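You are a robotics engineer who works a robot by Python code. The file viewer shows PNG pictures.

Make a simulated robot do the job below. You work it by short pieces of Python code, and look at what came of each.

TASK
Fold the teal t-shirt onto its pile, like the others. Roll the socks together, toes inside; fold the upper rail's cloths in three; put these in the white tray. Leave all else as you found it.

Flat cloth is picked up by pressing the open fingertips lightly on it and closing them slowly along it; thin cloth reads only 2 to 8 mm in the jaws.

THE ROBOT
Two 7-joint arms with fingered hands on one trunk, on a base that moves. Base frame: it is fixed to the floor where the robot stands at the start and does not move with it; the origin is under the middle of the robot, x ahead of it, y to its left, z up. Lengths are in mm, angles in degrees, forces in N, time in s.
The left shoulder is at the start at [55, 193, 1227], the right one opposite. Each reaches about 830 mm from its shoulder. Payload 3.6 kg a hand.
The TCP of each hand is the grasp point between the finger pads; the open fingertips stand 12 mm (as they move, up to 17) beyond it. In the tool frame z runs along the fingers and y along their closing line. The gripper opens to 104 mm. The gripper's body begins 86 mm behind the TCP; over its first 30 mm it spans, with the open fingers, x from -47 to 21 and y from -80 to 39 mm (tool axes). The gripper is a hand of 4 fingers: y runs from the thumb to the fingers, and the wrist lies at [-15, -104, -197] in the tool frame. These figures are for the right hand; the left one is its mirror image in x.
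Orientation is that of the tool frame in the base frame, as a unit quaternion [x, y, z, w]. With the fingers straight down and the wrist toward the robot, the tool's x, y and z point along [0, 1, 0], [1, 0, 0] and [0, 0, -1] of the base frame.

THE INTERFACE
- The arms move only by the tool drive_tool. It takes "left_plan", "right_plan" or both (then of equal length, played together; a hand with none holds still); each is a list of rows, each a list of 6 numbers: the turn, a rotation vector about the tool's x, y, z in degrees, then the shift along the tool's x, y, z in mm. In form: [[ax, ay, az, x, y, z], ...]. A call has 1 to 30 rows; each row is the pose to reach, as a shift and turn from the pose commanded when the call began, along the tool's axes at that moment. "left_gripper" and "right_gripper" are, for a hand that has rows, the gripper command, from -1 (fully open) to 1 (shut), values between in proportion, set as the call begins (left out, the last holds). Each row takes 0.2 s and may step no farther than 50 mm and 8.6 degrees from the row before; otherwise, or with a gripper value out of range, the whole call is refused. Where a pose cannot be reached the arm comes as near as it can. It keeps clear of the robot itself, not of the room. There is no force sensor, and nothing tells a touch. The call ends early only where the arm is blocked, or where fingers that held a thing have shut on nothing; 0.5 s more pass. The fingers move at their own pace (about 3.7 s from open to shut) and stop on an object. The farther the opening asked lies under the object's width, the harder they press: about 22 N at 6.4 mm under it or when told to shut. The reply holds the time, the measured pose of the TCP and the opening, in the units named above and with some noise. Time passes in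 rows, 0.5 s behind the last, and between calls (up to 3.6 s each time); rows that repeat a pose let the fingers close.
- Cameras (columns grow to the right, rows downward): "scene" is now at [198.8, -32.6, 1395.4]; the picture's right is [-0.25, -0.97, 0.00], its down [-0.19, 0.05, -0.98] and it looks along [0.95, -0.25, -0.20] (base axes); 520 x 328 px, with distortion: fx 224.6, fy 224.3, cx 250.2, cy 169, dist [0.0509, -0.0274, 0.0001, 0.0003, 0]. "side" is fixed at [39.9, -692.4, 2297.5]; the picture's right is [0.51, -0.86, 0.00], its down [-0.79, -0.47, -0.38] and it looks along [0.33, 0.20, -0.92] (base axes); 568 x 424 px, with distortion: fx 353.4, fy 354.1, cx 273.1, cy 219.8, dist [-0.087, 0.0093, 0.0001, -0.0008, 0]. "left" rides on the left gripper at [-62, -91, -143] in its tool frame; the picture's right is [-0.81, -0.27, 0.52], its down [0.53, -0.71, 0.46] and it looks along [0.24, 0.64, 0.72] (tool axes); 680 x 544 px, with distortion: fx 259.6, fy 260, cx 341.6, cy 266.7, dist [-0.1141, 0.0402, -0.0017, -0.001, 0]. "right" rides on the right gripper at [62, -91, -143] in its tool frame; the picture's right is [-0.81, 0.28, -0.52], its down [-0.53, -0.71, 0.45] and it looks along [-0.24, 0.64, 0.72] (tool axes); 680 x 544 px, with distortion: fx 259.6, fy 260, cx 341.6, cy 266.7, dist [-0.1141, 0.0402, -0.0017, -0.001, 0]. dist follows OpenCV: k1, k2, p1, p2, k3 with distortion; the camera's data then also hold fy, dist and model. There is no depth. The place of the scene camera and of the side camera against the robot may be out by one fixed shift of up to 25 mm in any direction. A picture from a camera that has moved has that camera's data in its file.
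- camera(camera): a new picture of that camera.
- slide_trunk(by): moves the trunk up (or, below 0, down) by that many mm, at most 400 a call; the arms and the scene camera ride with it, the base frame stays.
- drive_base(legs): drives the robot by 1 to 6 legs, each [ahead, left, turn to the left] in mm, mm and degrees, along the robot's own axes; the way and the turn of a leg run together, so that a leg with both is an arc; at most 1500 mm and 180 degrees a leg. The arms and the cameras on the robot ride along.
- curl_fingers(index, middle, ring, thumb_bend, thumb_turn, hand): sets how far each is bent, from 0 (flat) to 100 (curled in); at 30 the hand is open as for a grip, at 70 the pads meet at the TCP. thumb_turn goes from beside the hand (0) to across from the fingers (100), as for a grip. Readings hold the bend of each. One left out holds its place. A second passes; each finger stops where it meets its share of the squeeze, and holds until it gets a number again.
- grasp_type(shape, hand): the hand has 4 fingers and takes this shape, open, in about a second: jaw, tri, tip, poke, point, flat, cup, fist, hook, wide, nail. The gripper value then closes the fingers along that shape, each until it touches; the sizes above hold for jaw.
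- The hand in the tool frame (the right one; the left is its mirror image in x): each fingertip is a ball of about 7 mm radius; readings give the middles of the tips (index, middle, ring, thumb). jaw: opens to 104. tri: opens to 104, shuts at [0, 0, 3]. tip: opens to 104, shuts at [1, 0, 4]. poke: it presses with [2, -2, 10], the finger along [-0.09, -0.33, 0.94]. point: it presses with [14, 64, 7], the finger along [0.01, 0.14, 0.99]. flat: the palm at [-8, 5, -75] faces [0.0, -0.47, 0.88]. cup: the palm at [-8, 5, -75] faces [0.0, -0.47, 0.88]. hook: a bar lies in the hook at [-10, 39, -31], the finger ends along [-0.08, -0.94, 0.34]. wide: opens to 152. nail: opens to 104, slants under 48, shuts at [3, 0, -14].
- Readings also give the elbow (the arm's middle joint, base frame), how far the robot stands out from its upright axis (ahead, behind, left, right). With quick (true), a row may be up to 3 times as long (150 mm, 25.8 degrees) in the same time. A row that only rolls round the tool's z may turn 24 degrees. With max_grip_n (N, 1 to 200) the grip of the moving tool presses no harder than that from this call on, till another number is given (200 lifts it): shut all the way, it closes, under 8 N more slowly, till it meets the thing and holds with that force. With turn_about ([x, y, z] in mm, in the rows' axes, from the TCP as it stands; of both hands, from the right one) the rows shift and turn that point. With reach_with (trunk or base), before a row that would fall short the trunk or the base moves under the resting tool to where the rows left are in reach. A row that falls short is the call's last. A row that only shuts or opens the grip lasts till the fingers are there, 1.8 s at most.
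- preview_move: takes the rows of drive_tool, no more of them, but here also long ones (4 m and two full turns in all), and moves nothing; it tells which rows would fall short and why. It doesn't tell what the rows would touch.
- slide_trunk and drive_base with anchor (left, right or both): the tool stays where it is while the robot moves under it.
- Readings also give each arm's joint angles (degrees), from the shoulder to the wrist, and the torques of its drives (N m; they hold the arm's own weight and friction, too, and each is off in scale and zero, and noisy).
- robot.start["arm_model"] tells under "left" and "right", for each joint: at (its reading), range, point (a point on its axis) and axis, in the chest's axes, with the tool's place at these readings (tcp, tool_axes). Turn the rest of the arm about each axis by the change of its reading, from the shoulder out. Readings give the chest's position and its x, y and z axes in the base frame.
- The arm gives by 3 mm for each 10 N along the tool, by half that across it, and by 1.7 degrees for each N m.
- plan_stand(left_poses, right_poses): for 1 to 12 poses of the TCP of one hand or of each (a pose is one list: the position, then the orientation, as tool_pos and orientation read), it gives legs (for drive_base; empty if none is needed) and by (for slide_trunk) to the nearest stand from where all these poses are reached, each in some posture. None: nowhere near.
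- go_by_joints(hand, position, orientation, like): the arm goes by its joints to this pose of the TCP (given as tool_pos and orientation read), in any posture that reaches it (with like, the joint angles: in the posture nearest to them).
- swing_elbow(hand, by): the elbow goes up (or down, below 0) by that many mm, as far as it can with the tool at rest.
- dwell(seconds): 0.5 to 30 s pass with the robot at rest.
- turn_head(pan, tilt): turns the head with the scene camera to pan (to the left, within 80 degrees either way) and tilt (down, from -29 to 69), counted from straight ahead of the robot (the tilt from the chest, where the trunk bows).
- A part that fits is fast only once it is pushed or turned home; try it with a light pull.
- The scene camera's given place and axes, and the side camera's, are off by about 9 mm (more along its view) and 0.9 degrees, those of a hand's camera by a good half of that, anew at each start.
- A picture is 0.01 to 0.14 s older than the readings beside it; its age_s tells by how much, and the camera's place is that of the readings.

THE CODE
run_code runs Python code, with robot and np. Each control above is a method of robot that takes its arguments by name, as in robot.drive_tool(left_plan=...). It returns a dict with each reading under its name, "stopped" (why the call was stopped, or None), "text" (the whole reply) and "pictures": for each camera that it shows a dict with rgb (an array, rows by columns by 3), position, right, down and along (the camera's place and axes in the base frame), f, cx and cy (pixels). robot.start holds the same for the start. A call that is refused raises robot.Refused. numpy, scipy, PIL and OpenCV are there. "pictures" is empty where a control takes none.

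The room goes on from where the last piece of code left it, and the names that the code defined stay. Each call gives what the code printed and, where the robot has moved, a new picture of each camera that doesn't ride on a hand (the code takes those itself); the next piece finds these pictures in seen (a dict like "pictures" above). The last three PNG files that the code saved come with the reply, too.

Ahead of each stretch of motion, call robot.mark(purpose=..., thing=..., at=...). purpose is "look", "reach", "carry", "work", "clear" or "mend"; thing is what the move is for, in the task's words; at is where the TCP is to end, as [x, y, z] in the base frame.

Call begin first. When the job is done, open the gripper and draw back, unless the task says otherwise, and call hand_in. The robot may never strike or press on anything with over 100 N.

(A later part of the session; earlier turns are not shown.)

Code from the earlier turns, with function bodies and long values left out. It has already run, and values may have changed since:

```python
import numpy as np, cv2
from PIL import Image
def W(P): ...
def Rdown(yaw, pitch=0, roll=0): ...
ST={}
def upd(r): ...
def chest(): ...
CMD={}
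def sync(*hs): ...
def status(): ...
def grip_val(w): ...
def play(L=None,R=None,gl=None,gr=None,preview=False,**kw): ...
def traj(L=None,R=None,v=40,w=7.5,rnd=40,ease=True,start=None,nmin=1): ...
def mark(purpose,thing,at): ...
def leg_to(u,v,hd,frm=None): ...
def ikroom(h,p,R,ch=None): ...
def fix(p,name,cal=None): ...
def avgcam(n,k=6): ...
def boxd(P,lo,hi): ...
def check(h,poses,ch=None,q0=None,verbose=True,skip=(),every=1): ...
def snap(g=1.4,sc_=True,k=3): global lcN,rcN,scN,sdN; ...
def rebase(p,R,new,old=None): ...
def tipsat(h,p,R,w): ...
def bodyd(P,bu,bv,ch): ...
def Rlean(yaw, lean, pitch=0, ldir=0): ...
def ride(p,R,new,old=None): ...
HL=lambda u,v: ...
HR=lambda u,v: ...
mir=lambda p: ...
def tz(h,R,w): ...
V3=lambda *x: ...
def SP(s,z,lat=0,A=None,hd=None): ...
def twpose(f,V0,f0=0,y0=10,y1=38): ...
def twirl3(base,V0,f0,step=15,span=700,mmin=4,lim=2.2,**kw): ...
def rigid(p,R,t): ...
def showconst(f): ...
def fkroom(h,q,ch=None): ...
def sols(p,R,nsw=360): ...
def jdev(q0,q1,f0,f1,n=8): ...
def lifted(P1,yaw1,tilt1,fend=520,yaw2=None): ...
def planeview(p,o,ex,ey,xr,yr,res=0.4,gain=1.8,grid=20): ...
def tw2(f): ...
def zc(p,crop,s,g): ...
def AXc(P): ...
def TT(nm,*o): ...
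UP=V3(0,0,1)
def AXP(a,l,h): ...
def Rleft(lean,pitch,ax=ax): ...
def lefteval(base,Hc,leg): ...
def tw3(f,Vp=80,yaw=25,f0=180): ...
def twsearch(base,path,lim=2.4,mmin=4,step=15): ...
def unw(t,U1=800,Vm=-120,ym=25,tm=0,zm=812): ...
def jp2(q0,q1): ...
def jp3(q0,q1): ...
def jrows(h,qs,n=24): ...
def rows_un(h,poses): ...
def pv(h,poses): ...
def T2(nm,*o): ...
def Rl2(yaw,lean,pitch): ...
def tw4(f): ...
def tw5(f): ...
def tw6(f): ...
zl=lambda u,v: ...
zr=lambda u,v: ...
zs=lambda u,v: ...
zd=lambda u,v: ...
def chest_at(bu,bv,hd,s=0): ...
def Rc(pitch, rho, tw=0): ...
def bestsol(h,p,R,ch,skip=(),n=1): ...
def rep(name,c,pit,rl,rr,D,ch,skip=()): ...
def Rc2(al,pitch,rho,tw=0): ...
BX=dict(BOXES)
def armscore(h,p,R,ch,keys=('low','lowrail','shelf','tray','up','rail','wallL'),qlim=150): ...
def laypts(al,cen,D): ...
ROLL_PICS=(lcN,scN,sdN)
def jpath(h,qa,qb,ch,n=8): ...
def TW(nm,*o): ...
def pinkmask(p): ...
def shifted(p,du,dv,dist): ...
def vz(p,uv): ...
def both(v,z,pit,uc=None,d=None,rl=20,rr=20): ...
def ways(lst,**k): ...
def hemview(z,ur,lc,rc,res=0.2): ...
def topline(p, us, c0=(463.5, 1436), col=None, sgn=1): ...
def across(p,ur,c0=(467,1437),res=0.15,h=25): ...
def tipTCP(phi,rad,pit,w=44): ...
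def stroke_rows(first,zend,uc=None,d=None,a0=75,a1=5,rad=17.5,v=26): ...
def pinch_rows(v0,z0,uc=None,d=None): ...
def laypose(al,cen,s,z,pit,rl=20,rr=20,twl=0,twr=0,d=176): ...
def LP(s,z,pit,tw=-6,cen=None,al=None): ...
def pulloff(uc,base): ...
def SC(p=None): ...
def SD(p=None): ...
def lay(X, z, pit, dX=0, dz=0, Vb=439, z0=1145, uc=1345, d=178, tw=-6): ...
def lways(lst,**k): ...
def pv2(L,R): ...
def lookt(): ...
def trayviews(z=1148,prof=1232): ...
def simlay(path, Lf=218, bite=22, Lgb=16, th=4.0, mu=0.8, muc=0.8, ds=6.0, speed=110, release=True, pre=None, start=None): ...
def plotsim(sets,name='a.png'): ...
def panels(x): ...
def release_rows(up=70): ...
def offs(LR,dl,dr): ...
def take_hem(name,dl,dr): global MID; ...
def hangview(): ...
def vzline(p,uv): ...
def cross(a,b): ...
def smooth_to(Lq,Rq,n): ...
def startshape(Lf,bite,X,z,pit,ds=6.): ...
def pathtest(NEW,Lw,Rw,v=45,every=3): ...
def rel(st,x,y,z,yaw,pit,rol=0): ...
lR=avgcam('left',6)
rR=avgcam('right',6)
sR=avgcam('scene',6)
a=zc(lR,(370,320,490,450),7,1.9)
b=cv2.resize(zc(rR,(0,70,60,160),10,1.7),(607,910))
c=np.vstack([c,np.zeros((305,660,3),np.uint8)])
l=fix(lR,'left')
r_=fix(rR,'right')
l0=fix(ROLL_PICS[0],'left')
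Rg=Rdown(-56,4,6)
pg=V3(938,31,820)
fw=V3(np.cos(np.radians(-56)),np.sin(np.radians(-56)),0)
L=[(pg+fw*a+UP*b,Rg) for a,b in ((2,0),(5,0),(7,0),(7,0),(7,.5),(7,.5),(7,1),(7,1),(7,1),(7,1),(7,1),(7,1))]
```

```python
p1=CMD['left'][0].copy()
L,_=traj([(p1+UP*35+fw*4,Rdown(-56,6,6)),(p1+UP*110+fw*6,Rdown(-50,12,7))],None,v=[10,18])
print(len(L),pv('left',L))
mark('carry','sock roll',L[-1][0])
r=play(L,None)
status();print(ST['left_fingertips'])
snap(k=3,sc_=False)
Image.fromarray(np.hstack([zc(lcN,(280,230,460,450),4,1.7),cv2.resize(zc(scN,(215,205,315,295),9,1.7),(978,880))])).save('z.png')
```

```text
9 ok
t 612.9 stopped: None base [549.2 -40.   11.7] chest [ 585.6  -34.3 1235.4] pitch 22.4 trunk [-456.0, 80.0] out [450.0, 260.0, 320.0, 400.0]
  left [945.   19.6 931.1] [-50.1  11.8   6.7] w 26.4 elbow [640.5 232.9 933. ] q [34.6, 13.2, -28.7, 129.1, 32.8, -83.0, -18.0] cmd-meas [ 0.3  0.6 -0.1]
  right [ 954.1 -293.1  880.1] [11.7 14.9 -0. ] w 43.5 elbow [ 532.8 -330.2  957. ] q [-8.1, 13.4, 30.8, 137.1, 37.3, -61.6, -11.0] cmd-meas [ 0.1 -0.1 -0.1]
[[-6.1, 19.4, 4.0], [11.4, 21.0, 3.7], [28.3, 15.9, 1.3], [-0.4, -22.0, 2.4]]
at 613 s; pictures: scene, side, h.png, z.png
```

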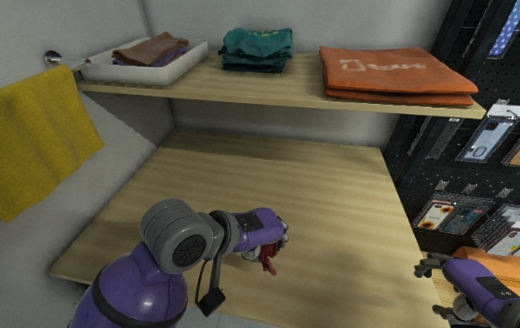

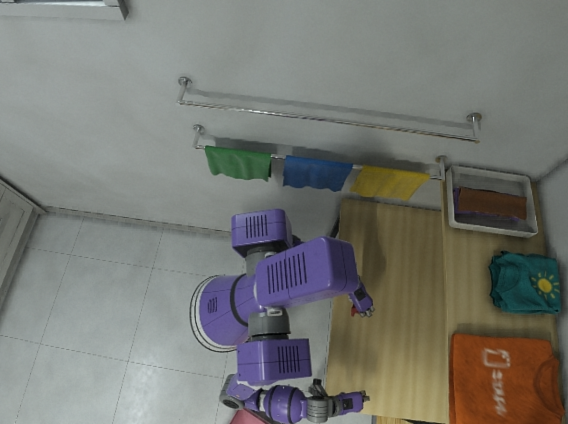

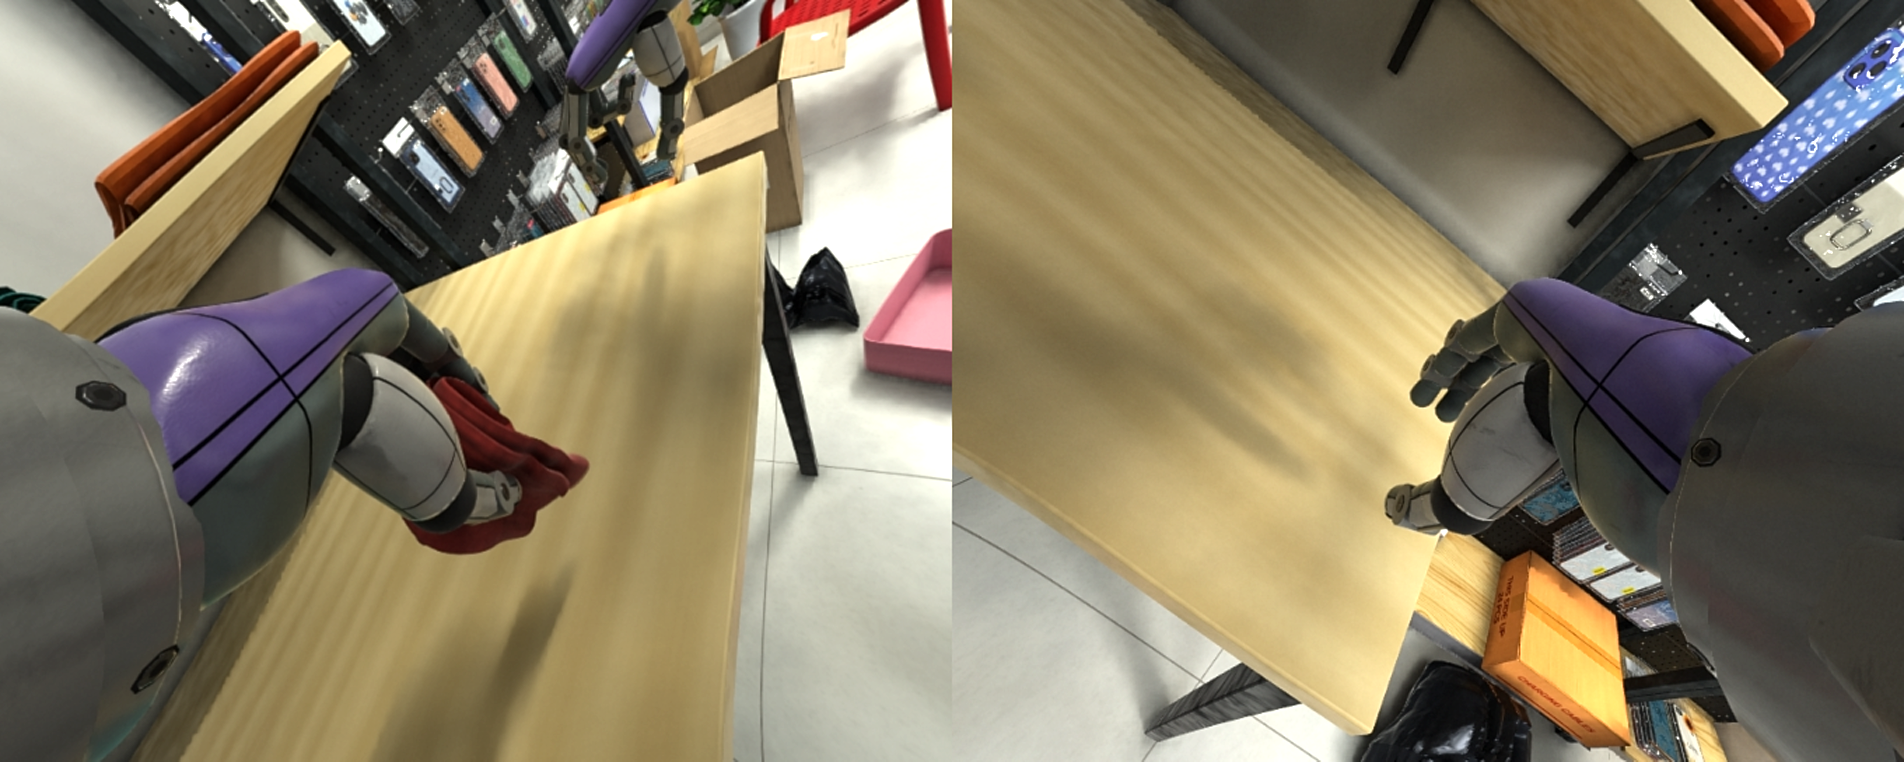

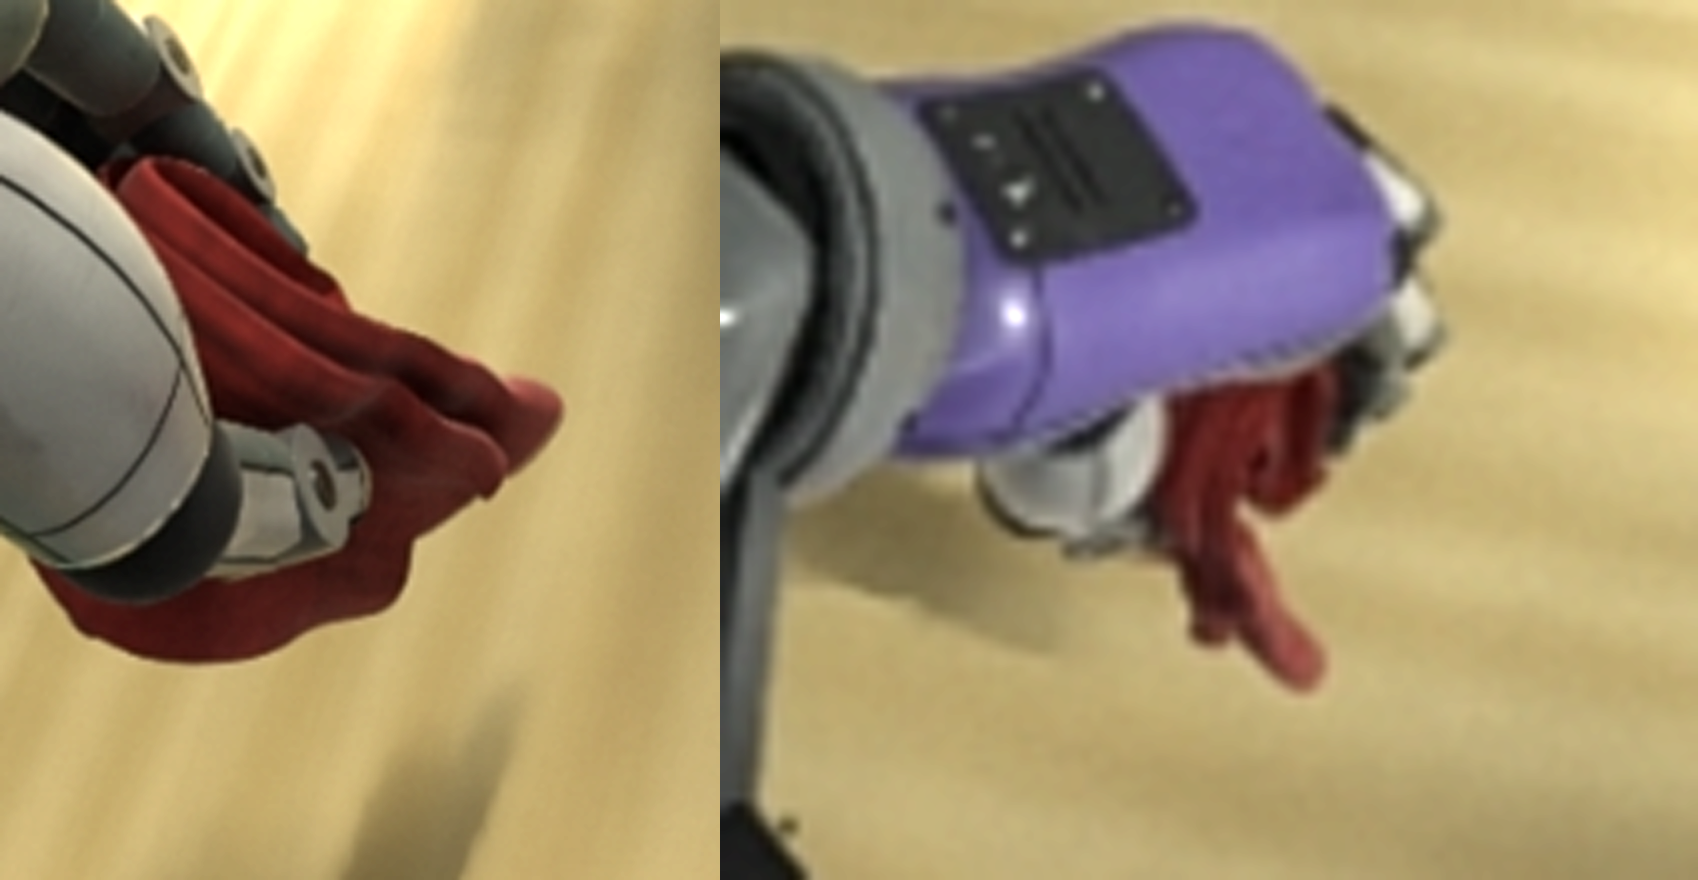

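```python
def seg_clear(h,p,R,el,ch):
    sg=1 if h=='left' else -1
    sh=ch[0]+ch[1]@[20,193*sg,0];wr=p+R@np.array([15*sg,-104,-197])
    P=np.array([el,el+(wr-el)*.25,el+(wr-el)*.48,el+(wr-el)*.65,wr,el+(sh-el)*.35,el+(sh-el)*.7]);rad=np.array([62,48,68,62,52,50,55])
    out={}
    for k in ('low','lowrail','rail','wallL','shelf','tray'):
        c=boxd(P,*BX[k])-rad;out[k]=(round(c.min()),int(c.argmin()))
    k=min(out,key=lambda k:out[k][0]);return out[k][0],k,out[k][1]
PL=[(V3(1330,440,1292),Rdown(2,45,10)),(V3(1358,487,1262),Rdown(2,40,12)),(V3(1370,487,1215),Rdown(2,22,12)),(V3(1325,487,1167),Rdown(2,0,12)),(V3(1355,487,1195),Rdown(2,8,12))]
for st in ((722,85,15),(722,50,15),(722,70,28)):
    ch=chest_at(*st);print(st,(ch[0]+ch[1]@[20,193,0]).round())
    for p,R_ in PL:
        sol,d=ikroom('left',p,R_,ch)
        if not len(sol): print('  none',d);continue
        sol=sol[(abs(sol[:,4])<130)&(abs(sol[:,6])<130)]
        sol=sol[np.argsort(sol[:,2])]
        print('  ',p,round(d),[(int(s_[8]),int(s_[9]),int(s_[10]),seg_clear('left',p,R_,s_[7:10],ch)[0]) for s_ in sol[::max(1,len(sol)//9)]])
```

```text
(722, 85, 15) [ 726.  286. 1227.]
   [1330.  440. 1292.] 432 [(490, 1430, 1, -62), (539, 1354, 20, -57), (554, 1268, 44, -62), (531, 1187, 44, -60), (475, 1126, 43, -62), (396, 1098, 30, -25), (309, 1107, 12, 20), (502, 1416, 5, -50), (545, 1337, 15, -62), (552, 1250, 2, -62)]
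   [1358.  487. 1262.] 474 [(498, 1403, 3, -37), (538, 1333, 27, -56), (547, 1255, 52, -62), (525, 1184, 56, -57), (473, 1132, 47, -62), (404, 1110, 31, -47), (328, 1121, 15, -8), (498, 1403, 2, -37), (532, 1348, 11, -50), (548, 1271, 8, -62)]
   [1370.  487. 1215.] 521 [(469, 1396, 4, -30), (510, 1330, 32, -27), (515, 1254, 53, -32), (482, 1189, 42, -62), (420, 1153, 34, -36), (346, 1154, 18, -6), (279, 1194, 3, 23), (513, 1317, 5, -31), (259, 1393, 1, 23)]
   [1325.  487. 1167.] 542 [(450, 1393, 1, -25), (490, 1338, 31, -7), (499, 1272, 39, -17), (475, 1213, 26, -60), (425, 1177, 17, -41), (360, 1173, 16, -3), (300, 1202, 7, 26), (497, 1317, 0, -14), (263, 1365, 1, 26), (281, 1391, 5, 24)]
   [1355.  487. 1195.] 548 [(445, 1394, 2, -24), (484, 1342, 31, -1), (493, 1279, 46, -10), (470, 1223, 33, -50), (422, 1189, 25, -39), (361, 1185, 21, 7), (303, 1214, 8, 19), (263, 1358, 0, 19), (278, 1384, 4, 19)]
(722, 50, 15) [ 726.  251. 1227.]
   [1330.  440. 1292.] 444 [(468, 1420, 0, -53), (514, 1344, 21, -31), (526, 1260, 47, -44), (503, 1183, 47, -56), (449, 1127, 46, -62), (374, 1102, 32, -13), (292, 1114, 14, 30), (468, 1420, 5, -53), (507, 1361, 15, -25), (527, 1277, 11, -44)]
   [1358.  487. 1262.] 487 [(474, 1393, 3, -26), (514, 1310, 33, -32), (512, 1222, 60, -45), (469, 1152, 54, -62), (395, 1119, 36, -41), (312, 1131, 18, 1), (262, 1163, 7, 30), (499, 1354, 12, -16), (519, 1265, 7, -36), (257, 1435, 0, 30)]
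   [1370.  487. 1215.] 533 [(445, 1386, 4, -16), (484, 1311, 37, -1), (477, 1231, 52, -43), (427, 1173, 40, -44), (352, 1160, 26, -6), (279, 1196, 9, 23), (472, 1345, 3, 9), (487, 1287, 6, -4), (233, 1349, 1, 23), (254, 1389, 6, 23), (278, 1411, 0, 23)]
   [1325.  487. 1167.] 554 [(425, 1382, 1, -8), (467, 1301, 41, 14), (446, 1219, 28, -55), (373, 1183, 19, -2), (291, 1214, 12, 26), (256, 1264, 4, 26), (249, 1294, 2, 26), (249, 1324, 3, 26), (260, 1361, 6, 26), (283, 1390, 5, 24)]
   [1355.  487. 1195.] 560 [(420, 1382, 2, -13), (459, 1316, 37, 13), (450, 1245, 40, -29), (398, 1201, 29, -14), (327, 1205, 20, 19), (270, 1255, 7, 19), (256, 1291, 4, 19), (254, 1319, 4, 19), (261, 1355, 6, 19), (280, 1384, 10, 19)]
(722, 70, 28) [ 680.  266. 1227.]
   [1330.  440. 1292.] 479 [(433, 1438, 3, -34), (468, 1406, 16, -40), (496, 1367, 25, -13), (512, 1323, 36, -30), (518, 1277, 48, -35), (511, 1232, 51, -35), (493, 1192, 45, -62), (465, 1159, 38, -62), (428, 1135, 29, -45), (386, 1122, 20, -16), (341, 1121, 10, 6), (296, 1132, 0, 30)]
   [1358.  487. 1262.] 522 [(434, 1409, 1, -29), (472, 1373, 20, -7), (496, 1327, 35, -14), (505, 1276, 48, -23), (497, 1227, 47, -45), (472, 1185, 40, -62), (435, 1155, 30, -52), (389, 1142, 19, -30), (340, 1147, 8, -9)]
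   [1370.  487. 1215.] 568 [(416, 1372, 6, 1), (440, 1347, 26, 10), (455, 1315, 38, 22), (459, 1281, 38, 8), (451, 1249, 36, -24), (433, 1222, 30, -46), (407, 1204, 23, -23), (376, 1197, 15, 2), (343, 1202, 7, 13), (312, 1218, 0, 23)]
   [1325.  487. 1167.] 589 [(403, 1341, 14, 15), (417, 1324, 30, 20), (424, 1303, 31, 26), (424, 1282, 30, 12), (417, 1262, 28, -4), (403, 1247, 24, -7), (385, 1238, 18, 4), (365, 1236, 13, 22), (345, 1241, 7, 26), (327, 1254, 2, 26), (313, 1332, 1, 26)]
   [1355.  487. 1195.] 595 [(394, 1335, 15, 11), (407, 1315, 27, 16), (409, 1291, 27, 19), (399, 1270, 24, 13), (379, 1259, 17, 19), (356, 1259, 10, 19), (335, 1271, 4, 19), (322, 1292, 0, 19), (320, 1316, 1, 19), (330, 1336, 5, 19)]
at 613 s; pictures: none, as the robot has not moved
```

```python
NEW=(720,40,24)
def swingpose(pit,wr=V3(1220,455,1362),yaw=2,rol=12):
    R_=Rdown(yaw,pit,rol);return wr-R_@np.array([15,-104,-197.]),R_
ch=chest_at(*NEW)
for pit in (50,40,30,20,10,0,-8):
    p,R_=swingpose(pit);sol,d=ikroom('left',p,R_,ch);sol=sol[(abs(sol[:,4])<130)&(abs(sol[:,6])<130)]
    print(pit,p.round(),round(d),[(int(s_[8]),int(s_[9]),int(s_[10]),seg_clear('left',p,R_,s_[7:10],ch)[0]) for s_ in sol[::max(1,len(sol)//7)]])
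pre=swingpose(50,V3(1212,440,1362))
pre0=rebase(*pre,NEW);print(pre[0],pre0[0])
L,_=traj([(V3(1010,70,1090),Rdown(-35,28,8)),(V3(1110,140,1275),Rdown(-20,45,10)),pre0],None,v=[32,38,34])
print(len(L),pv('left',L));print(check('left',L,None,None,True,(),2)[0])
```

```text
50 [1436.  489. 1316.] 586 [(305, 1352, 2, 26), (284, 1305, 2, 26), (302, 1254, 6, 26), (349, 1227, 19, 24), (397, 1242, 32, -4), (417, 1288, 36, 20), (399, 1340, 18, 17)]
40 [1424.  488. 1279.] 585 [(305, 1352, 2, 26), (284, 1305, 2, 26), (302, 1254, 6, 26), (349, 1227, 19, 24), (397, 1242, 32, -4), (417, 1288, 36, 20), (399, 1340, 18, 17), (287, 1323, 4, 26)]
30 [1407.  488. 1244.] 585 [(305, 1352, 2, 26), (284, 1305, 2, 26), (302, 1254, 6, 26), (349, 1227, 19, 24), (397, 1242, 32, -4), (417, 1289, 36, 20), (399, 1340, 18, 17), (285, 1317, 3, 26)]
20 [1384.  487. 1214.] 585 [(305, 1352, 2, 26), (284, 1305, 2, 26), (302, 1254, 6, 26), (349, 1228, 19, 24), (397, 1242, 32, -4), (417, 1289, 36, 20), (399, 1340, 18, 17), (285, 1317, 3, 26)]
10 [1355.  486. 1187.] 586 [(305, 1352, 2, 26), (285, 1311, 3, 26), (295, 1264, 5, 26), (332, 1232, 14, 26), (377, 1231, 27, 9), (410, 1260, 36, -2), (415, 1307, 36, 26)]
0 [1323.  485. 1166.] 586 [(305, 1352, 2, 26), (285, 1311, 3, 26), (295, 1264, 5, 26), (332, 1232, 14, 26), (377, 1231, 27, 9), (410, 1260, 36, -2), (415, 1307, 36, 26)]
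-8 [1295.  484. 1154.] 586 [(301, 1348, 7, 26), (285, 1311, 3, 26), (292, 1270, 4, 26), (321, 1238, 11, 26), (361, 1227, 22, 22), (397, 1242, 26, -4), (416, 1277, 36, 10), (412, 1319, 36, 23)]
[1427.8  473.8 1315.8] [1333.2  233.1 1315.8]
20 ok
l 0 [951.  25. 945.] [-49.  13.   7.] d 306 q [ 35.  13. -28. 130.  33. -83. -17.] el [644. 234. 935.] m 14 clr 171 low 5
l 2 [ 973.   42. 1000.] [-44.  19.   8.] d 293 q [ 41.  15. -25. 133.  34. -83.  -9.] el [671. 251. 948.] m 11 clr 150 low 5
l 4 [ 996.   59. 1056.] [-38.  25.   8.] d 287 q [ 48.  16. -23. 134.  35. -84.  -2.] el [701. 266. 967.] m 10 clr 130 low 5
l 6 [1023.   79. 1114.] [-33.  30.   9.] d 292 q [ 56.  18. -21. 133.  35. -84.   4.] el [733. 279. 993.] m 11 clr 111 low 5
l 8 [1056.  102. 1175.] [-28.  36.  10.] d 312 q [ 65.  18. -20. 129.  33. -83.   8.] el [ 766.  290. 1027.] m 15 clr 98 low 5
l 10 [1090.  126. 1237.] [-23.  41.  10.] d 339 q [ 74.  18. -20. 123.  31. -81.  11.] el [ 793.  296. 1064.] m 21 clr 92 low 5
l 12 [1137.  151. 1280.] [-19.  46.  10.] d 384 q [ 81.  17. -20. 112.  28. -75.  11.] el [ 812.  296. 1095.] m 32 clr 92 low 5
l 14 [1198.  177. 1291.] [-16.  47.  11.] d 441 q [ 86.  16. -22.  97.  26. -65.   8.] el [ 827.  290. 1118.] m 39 clr 98 low 5
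l 16 [1258.  202. 1302.] [-14.  48.  11.] d 499 q [ 93.  13. -24.  79.  25. -55.   4.] el [ 843.  278. 1150.] m 36 clr 110 low 5
l 18 [1318.  227. 1313.] [-11.  50.  12.] d 558 q [102.   9. -25.  55.  26. -42.  -1.] el [ 860.  258. 1199.] m 32 clr 130 low 5
[np.float64(9.564559271243297), np.float64(91.62668253001675)]
at 613 s; pictures: scene, side
```

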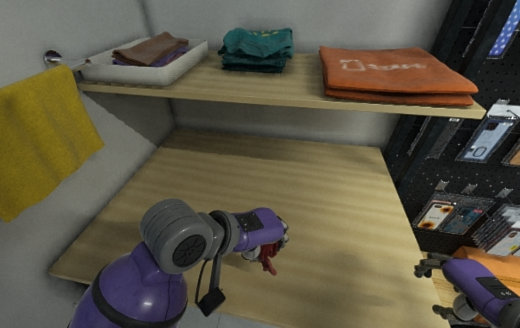

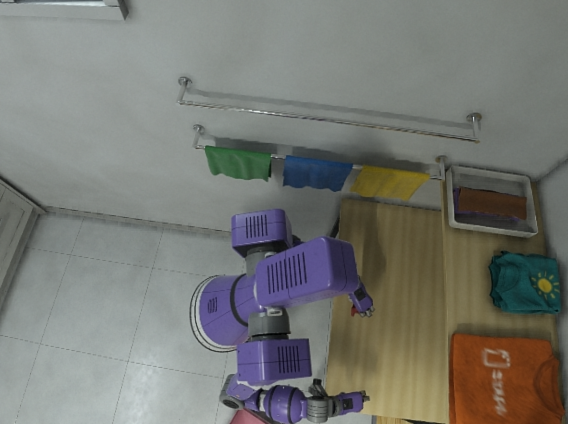

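```python
mark('carry','sock roll',pre0[0])
r=play(L,None)
status()
el=W(np.array(ST['left_elbow']));el2=ride(el,np.eye(3),NEW)[0];print('elbow after step',el2,seg_clear('left',*pre,el2,chest_at(*NEW)))
snap(k=2,sc_=False)
Image.fromarray(zc(lcN,(280,230,520,480),4,1.7)).save('z.png')
```

```text
t 618.0 stopped: None base [549.2 -40.   11.7] chest [ 585.4  -34.3 1235.4] pitch 22.4 trunk [-456.0, 80.0] out [850.0, 260.0, 290.0, 400.0]
  left [1333.7  232.4 1315.4] [-10.8  49.8  12.3] w 19.0 elbow [ 862.4  252.8 1221. ] q [106.5, 8.5, -29.1, 46.6, 29.0, -36.6, -1.6] cmd-meas [-0.5  0.6  0.4]
  right [ 954.  -292.8  880. ] [11.7 14.9 -0. ] w 43.5 elbow [ 532.8 -330.2  957. ] q [-8.1, 13.3, 30.8, 137.1, 37.2, -61.5, -11.1] cmd-meas [ 0.2 -0.4  0. ]
elbow after step [ 963.6  392.8 1221. ] (-8, 'low', 0)
at 619 s; pictures: scene, side, h.png, z.png
```

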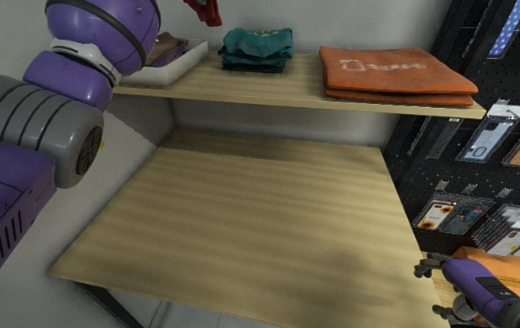

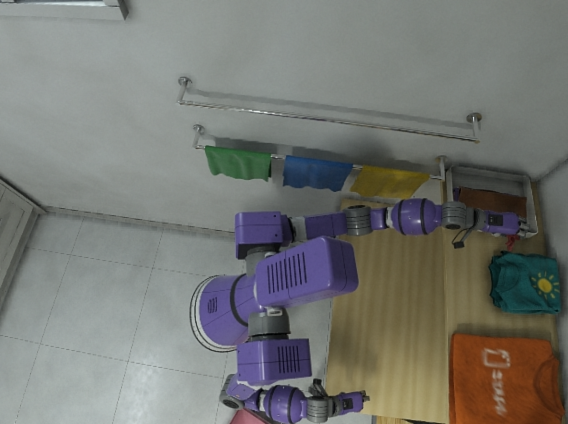

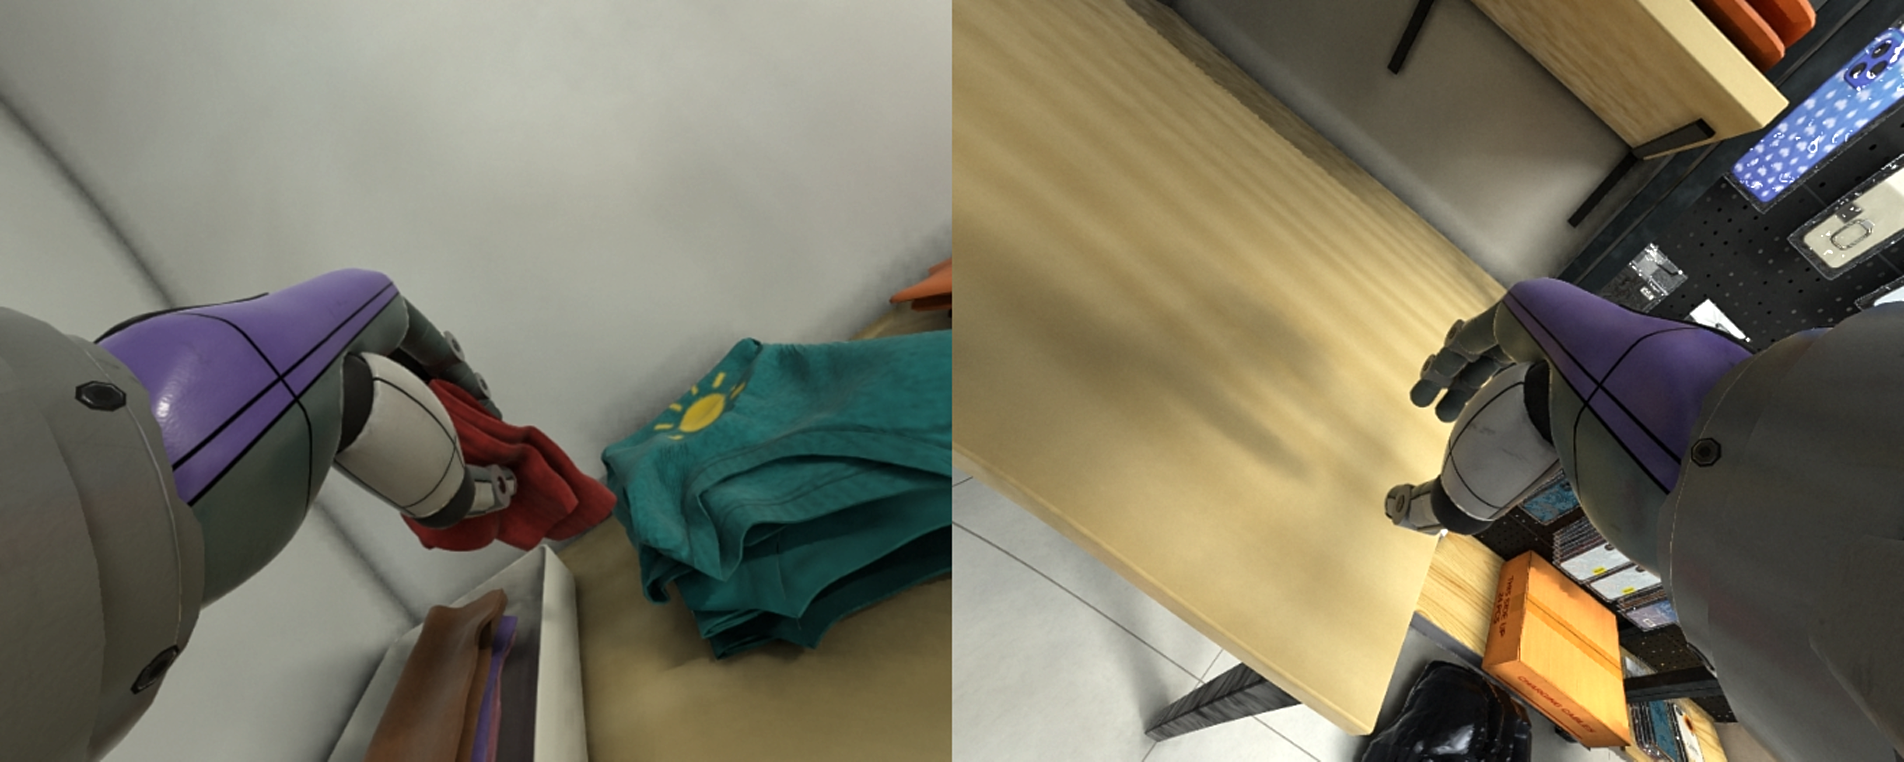

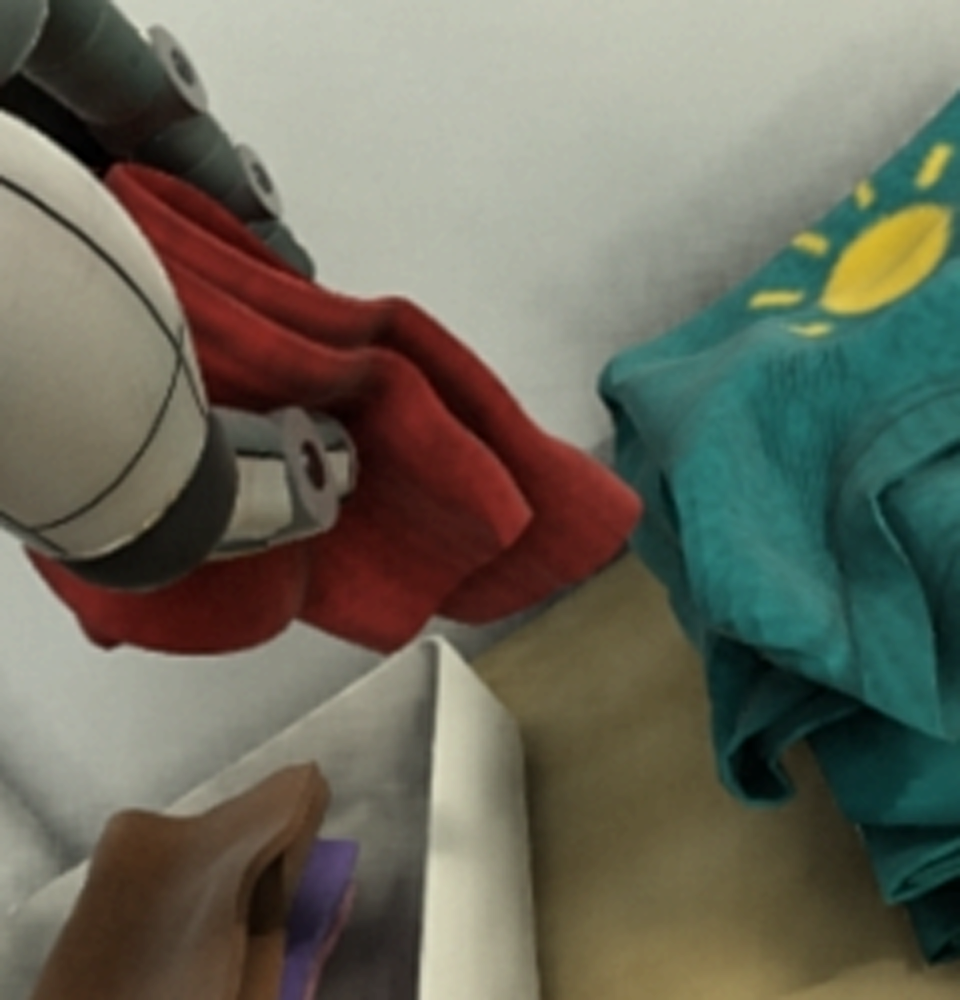

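```python
NEW=(721,26,24)
mark('carry','sock roll',ride(*CMD['left'],NEW)[0])
r=upd(robot.drive_base(legs=[leg_to(*NEW)]));sync('left');sync('right')
mark('look','white tray',CMD['left'][0])
r=upd(robot.turn_head(pan=10,tilt=15))
status()
snap(k=2,sc_=False)
s,d,l=SC(),SD(),fix(lcN,'left')
Image.fromarray(np.hstack([zc(lcN,(200,230,520,544),3,1.7),cv2.resize(zc(sdN,(430,140,568,250),6,1.3),(1180,942))])).save('z.png')
Image.fromarray(np.hstack([planeview(c,V3(0,0,1187),V3(1,0,0),V3(0,1,0),(1190,1520),(380,580),0.5,g,20) for c,g in((d,1.5),(s,1.5),(l,1.6))])).save('a.png')
```

```text
t 622.3 stopped: None base [725.3  24.3  23.8] chest [ 757.    40.3 1235.5] pitch 22.4 trunk [-456.0, 80.0] out [850.0, 260.0, 290.0, 400.0]
  left [1432.9  458.7 1314.7] [ 1.9 49.7 12.1] w 19.0 elbow [ 968.1  378.7 1221. ] q [106.5, 8.3, -29.1, 46.5, 28.0, -36.7, -0.7] cmd-meas [-0.6 -0.5  0.4]
  right [1171.7 -135.1  880. ] [23.9 14.9 -0. ] w 43.5 elbow [ 767.9 -260.5  957. ] q [-8.1, 13.3, 30.8, 137.1, 37.2, -61.5, -11.1] cmd-meas [-0.6 -0.3  0.1]
at 622 s; pictures: scene, side, h.png, a.png
```

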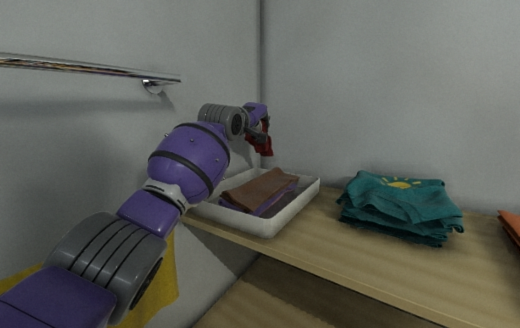

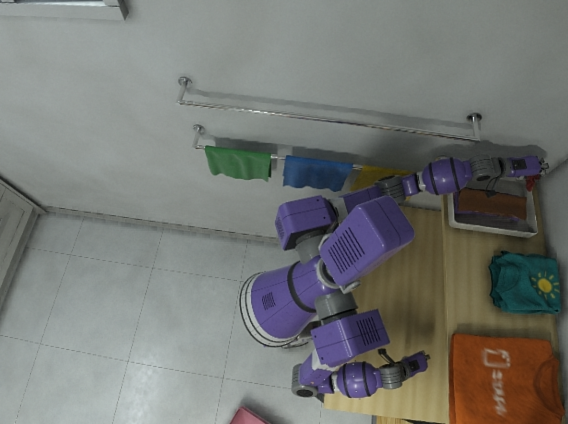

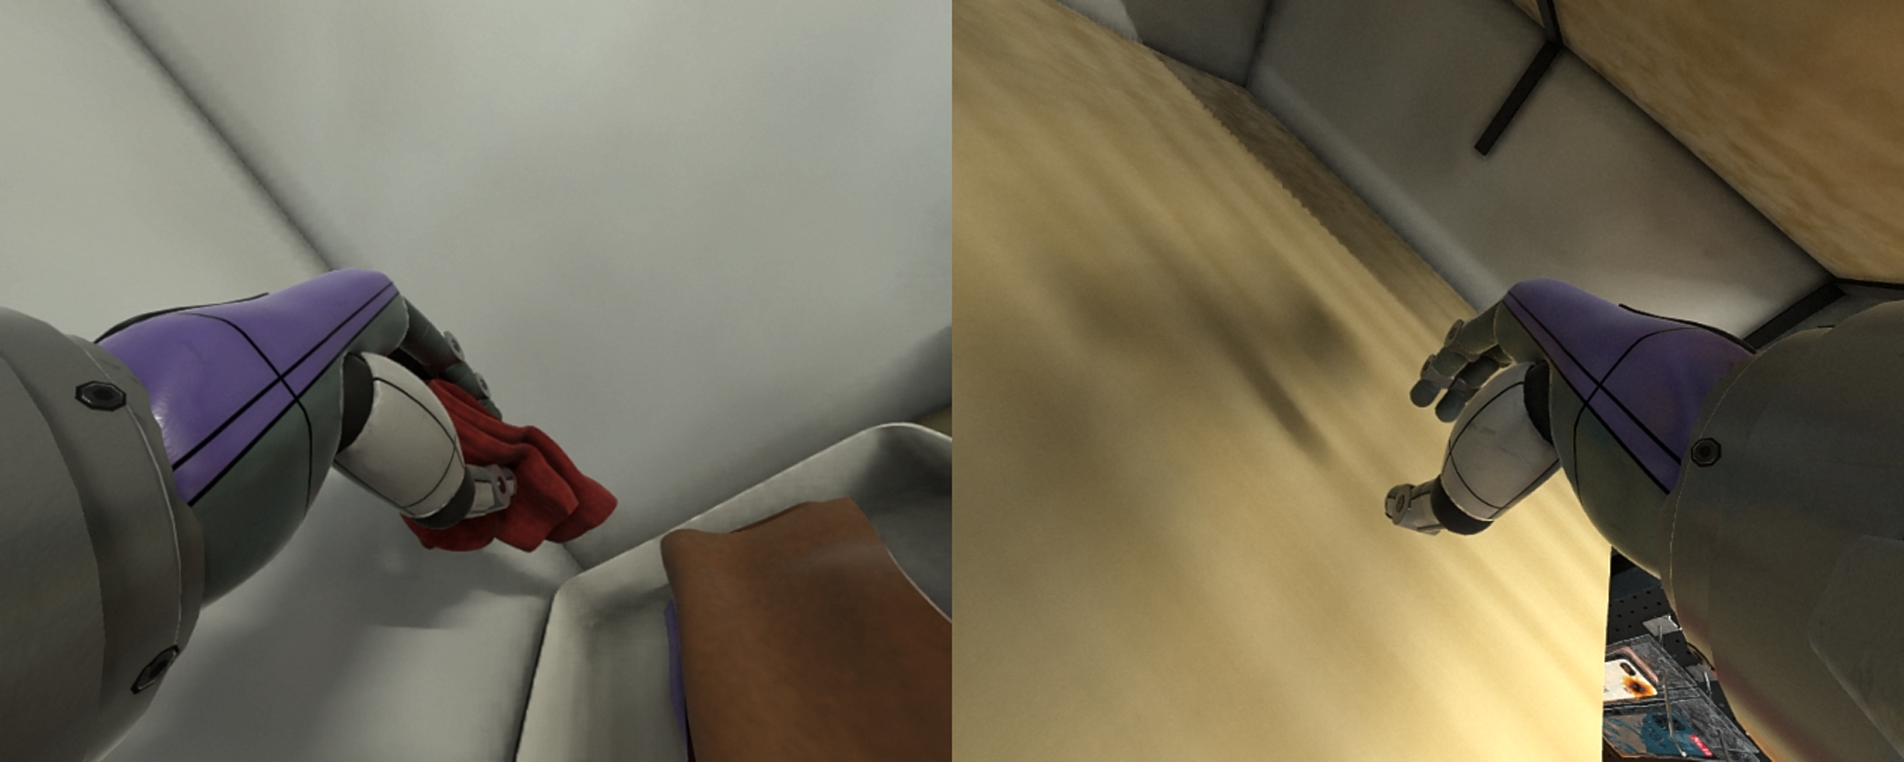

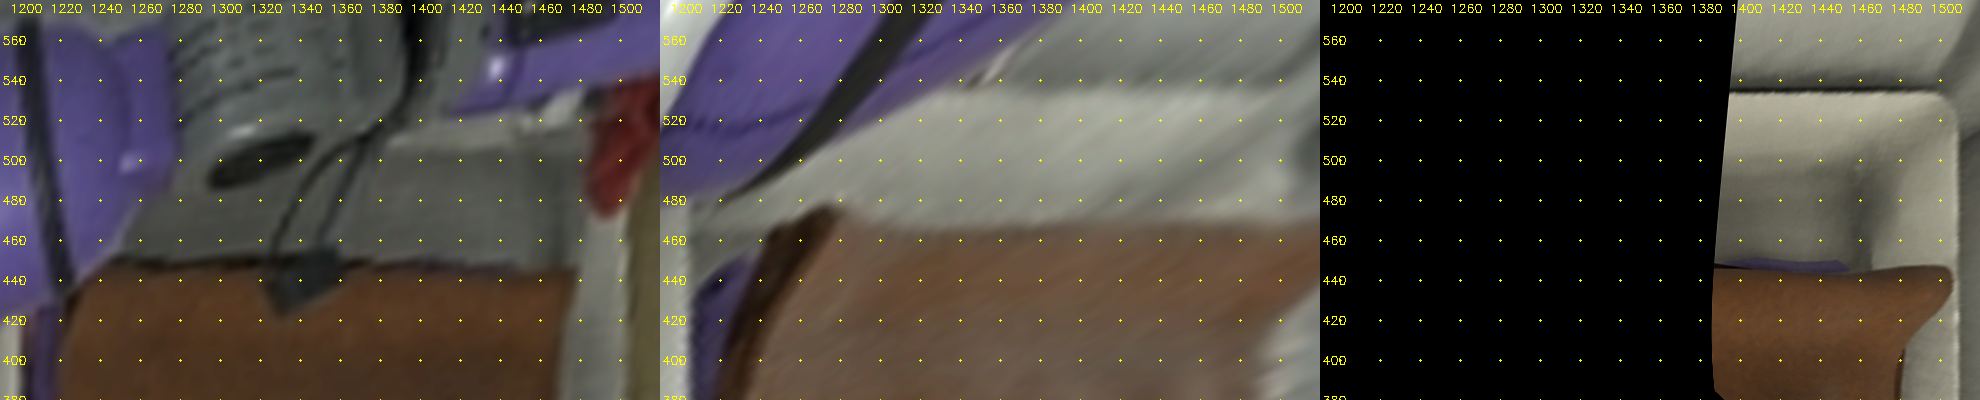

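```python
snap(k=4,sc_=False)
s,d,l=SC(),SD(),fix(lcN,'left')
Image.fromarray(np.hstack([zc(lcN,(270,250,460,410),5,1.8),zc(scN,(235,95,295,175),10,1.8),zc(sdN,(505,140,560,220),10,1.8)])).save('z.png')
print(TW('near corner',(l,(441,357)),(s,(272,154)),(d,(530,190))))
```

```text
near corner [1445.4  431.5 1253.7] err [3.3 1.1 2.2]
[1445.4  431.5 1253.7]
at 622 s; pictures: h.png
```

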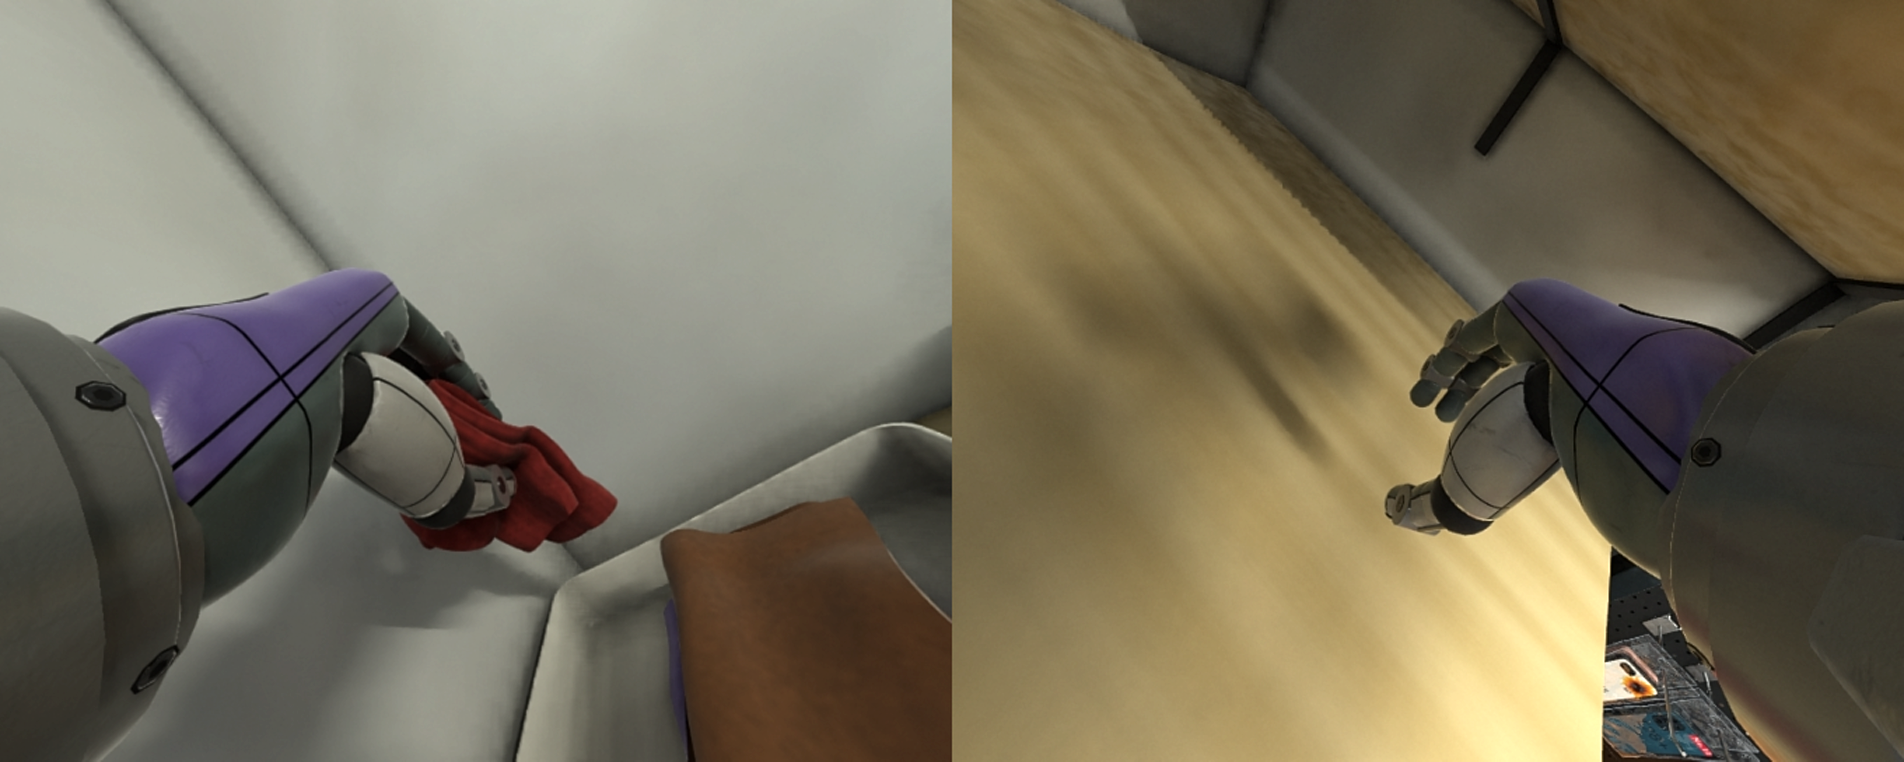

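View /workdir/runs/start0/z.png

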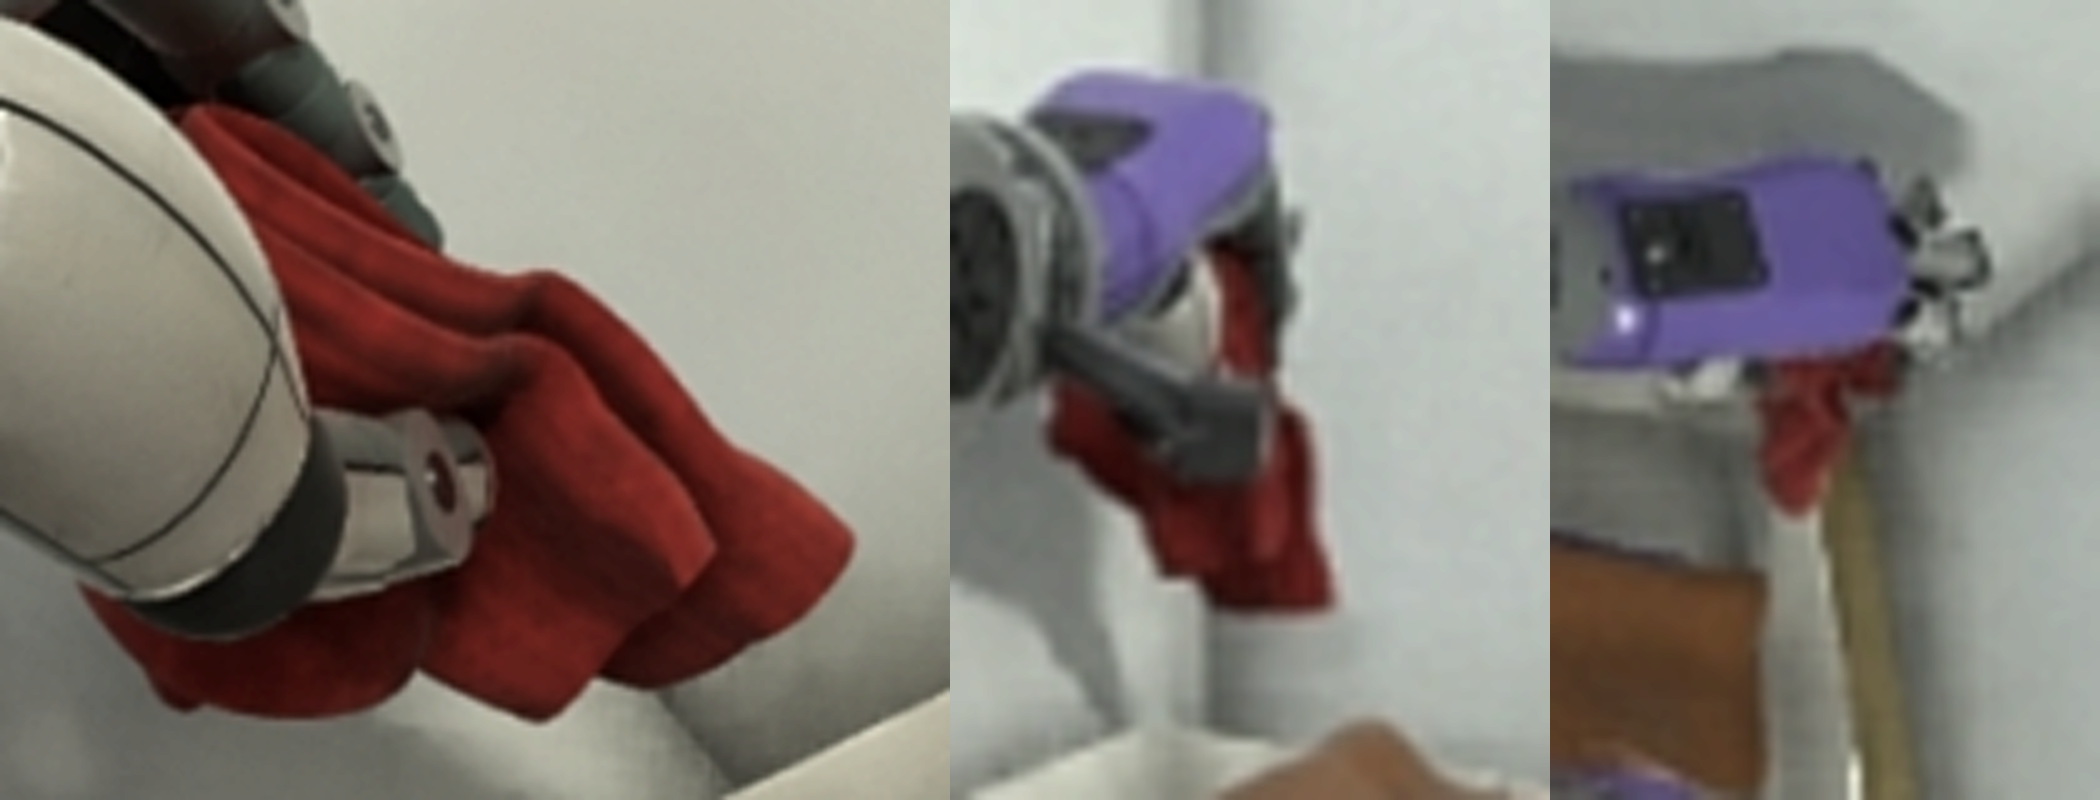

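```python
way=[(V3(1424,485,1283),Rdown(2,41,12)),(V3(1408,487,1232),Rdown(2,28,12)),(V3(1390,487,1204),Rdown(2,20,11)),(V3(1355,486,1182),Rdown(2,9,10)),(V3(1326,486,1168),Rdown(2,0,10))]
L,_=traj(way,None,v=[16,16,12,10,9])
print(len(L),pv('left',L));c=check('left',L,None,None,True,(),3)
print([seg_clear('left',*L[i],c[1][i],chest()) for i in range(0,len(c[1]),3)] if len(c[1])==len(L) else c[1])
```

```text
18 ok
l 0 [1431.  463. 1309.] [ 2. 48. 12.] d 575 q [107.   9. -31.  46.  30. -38.  -1.] el [ 966.  382. 1224.] m 32 clr 8 low 5
l 3 [1420.  485. 1271.] [ 2. 38. 12.] d 585 q [110.  10. -33.  39.  37. -44.  -8.] el [ 964.  386. 1239.] m 33 clr 10 low 5
l 6 [1405.  487. 1229.] [ 2. 27. 12.] d 591 q [112.   9. -33.  34.  38. -52. -12.] el [ 967.  379. 1248.] m 32 clr 21 low 5
l 9 [1385.  487. 1202.] [ 2. 19. 11.] d 591 q [111.   9. -34.  34.  39. -60. -13.] el [ 966.  381. 1247.] m 32 clr 19 low 5
l 12 [1361.  486. 1186.] [ 2. 11. 10.] d 593 q [112.   9. -34.  32.  40. -68. -14.] el [ 966.  381. 1252.] m 30 clr 22 low 5
l 15 [1338.  486. 1174.] [ 2.  4. 10.] d 593 q [113.   9. -35.  32.  39. -75. -15.] el [ 966.  380. 1256.] m 30 clr 25 low 5
[(3, 'low', 0), (4, 'low', 0), (14, 'low', 0), (12, 'low', 0), (15, 'low', 0), (17, 'low', 0)]
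at 622 s; pictures: scene, side
```

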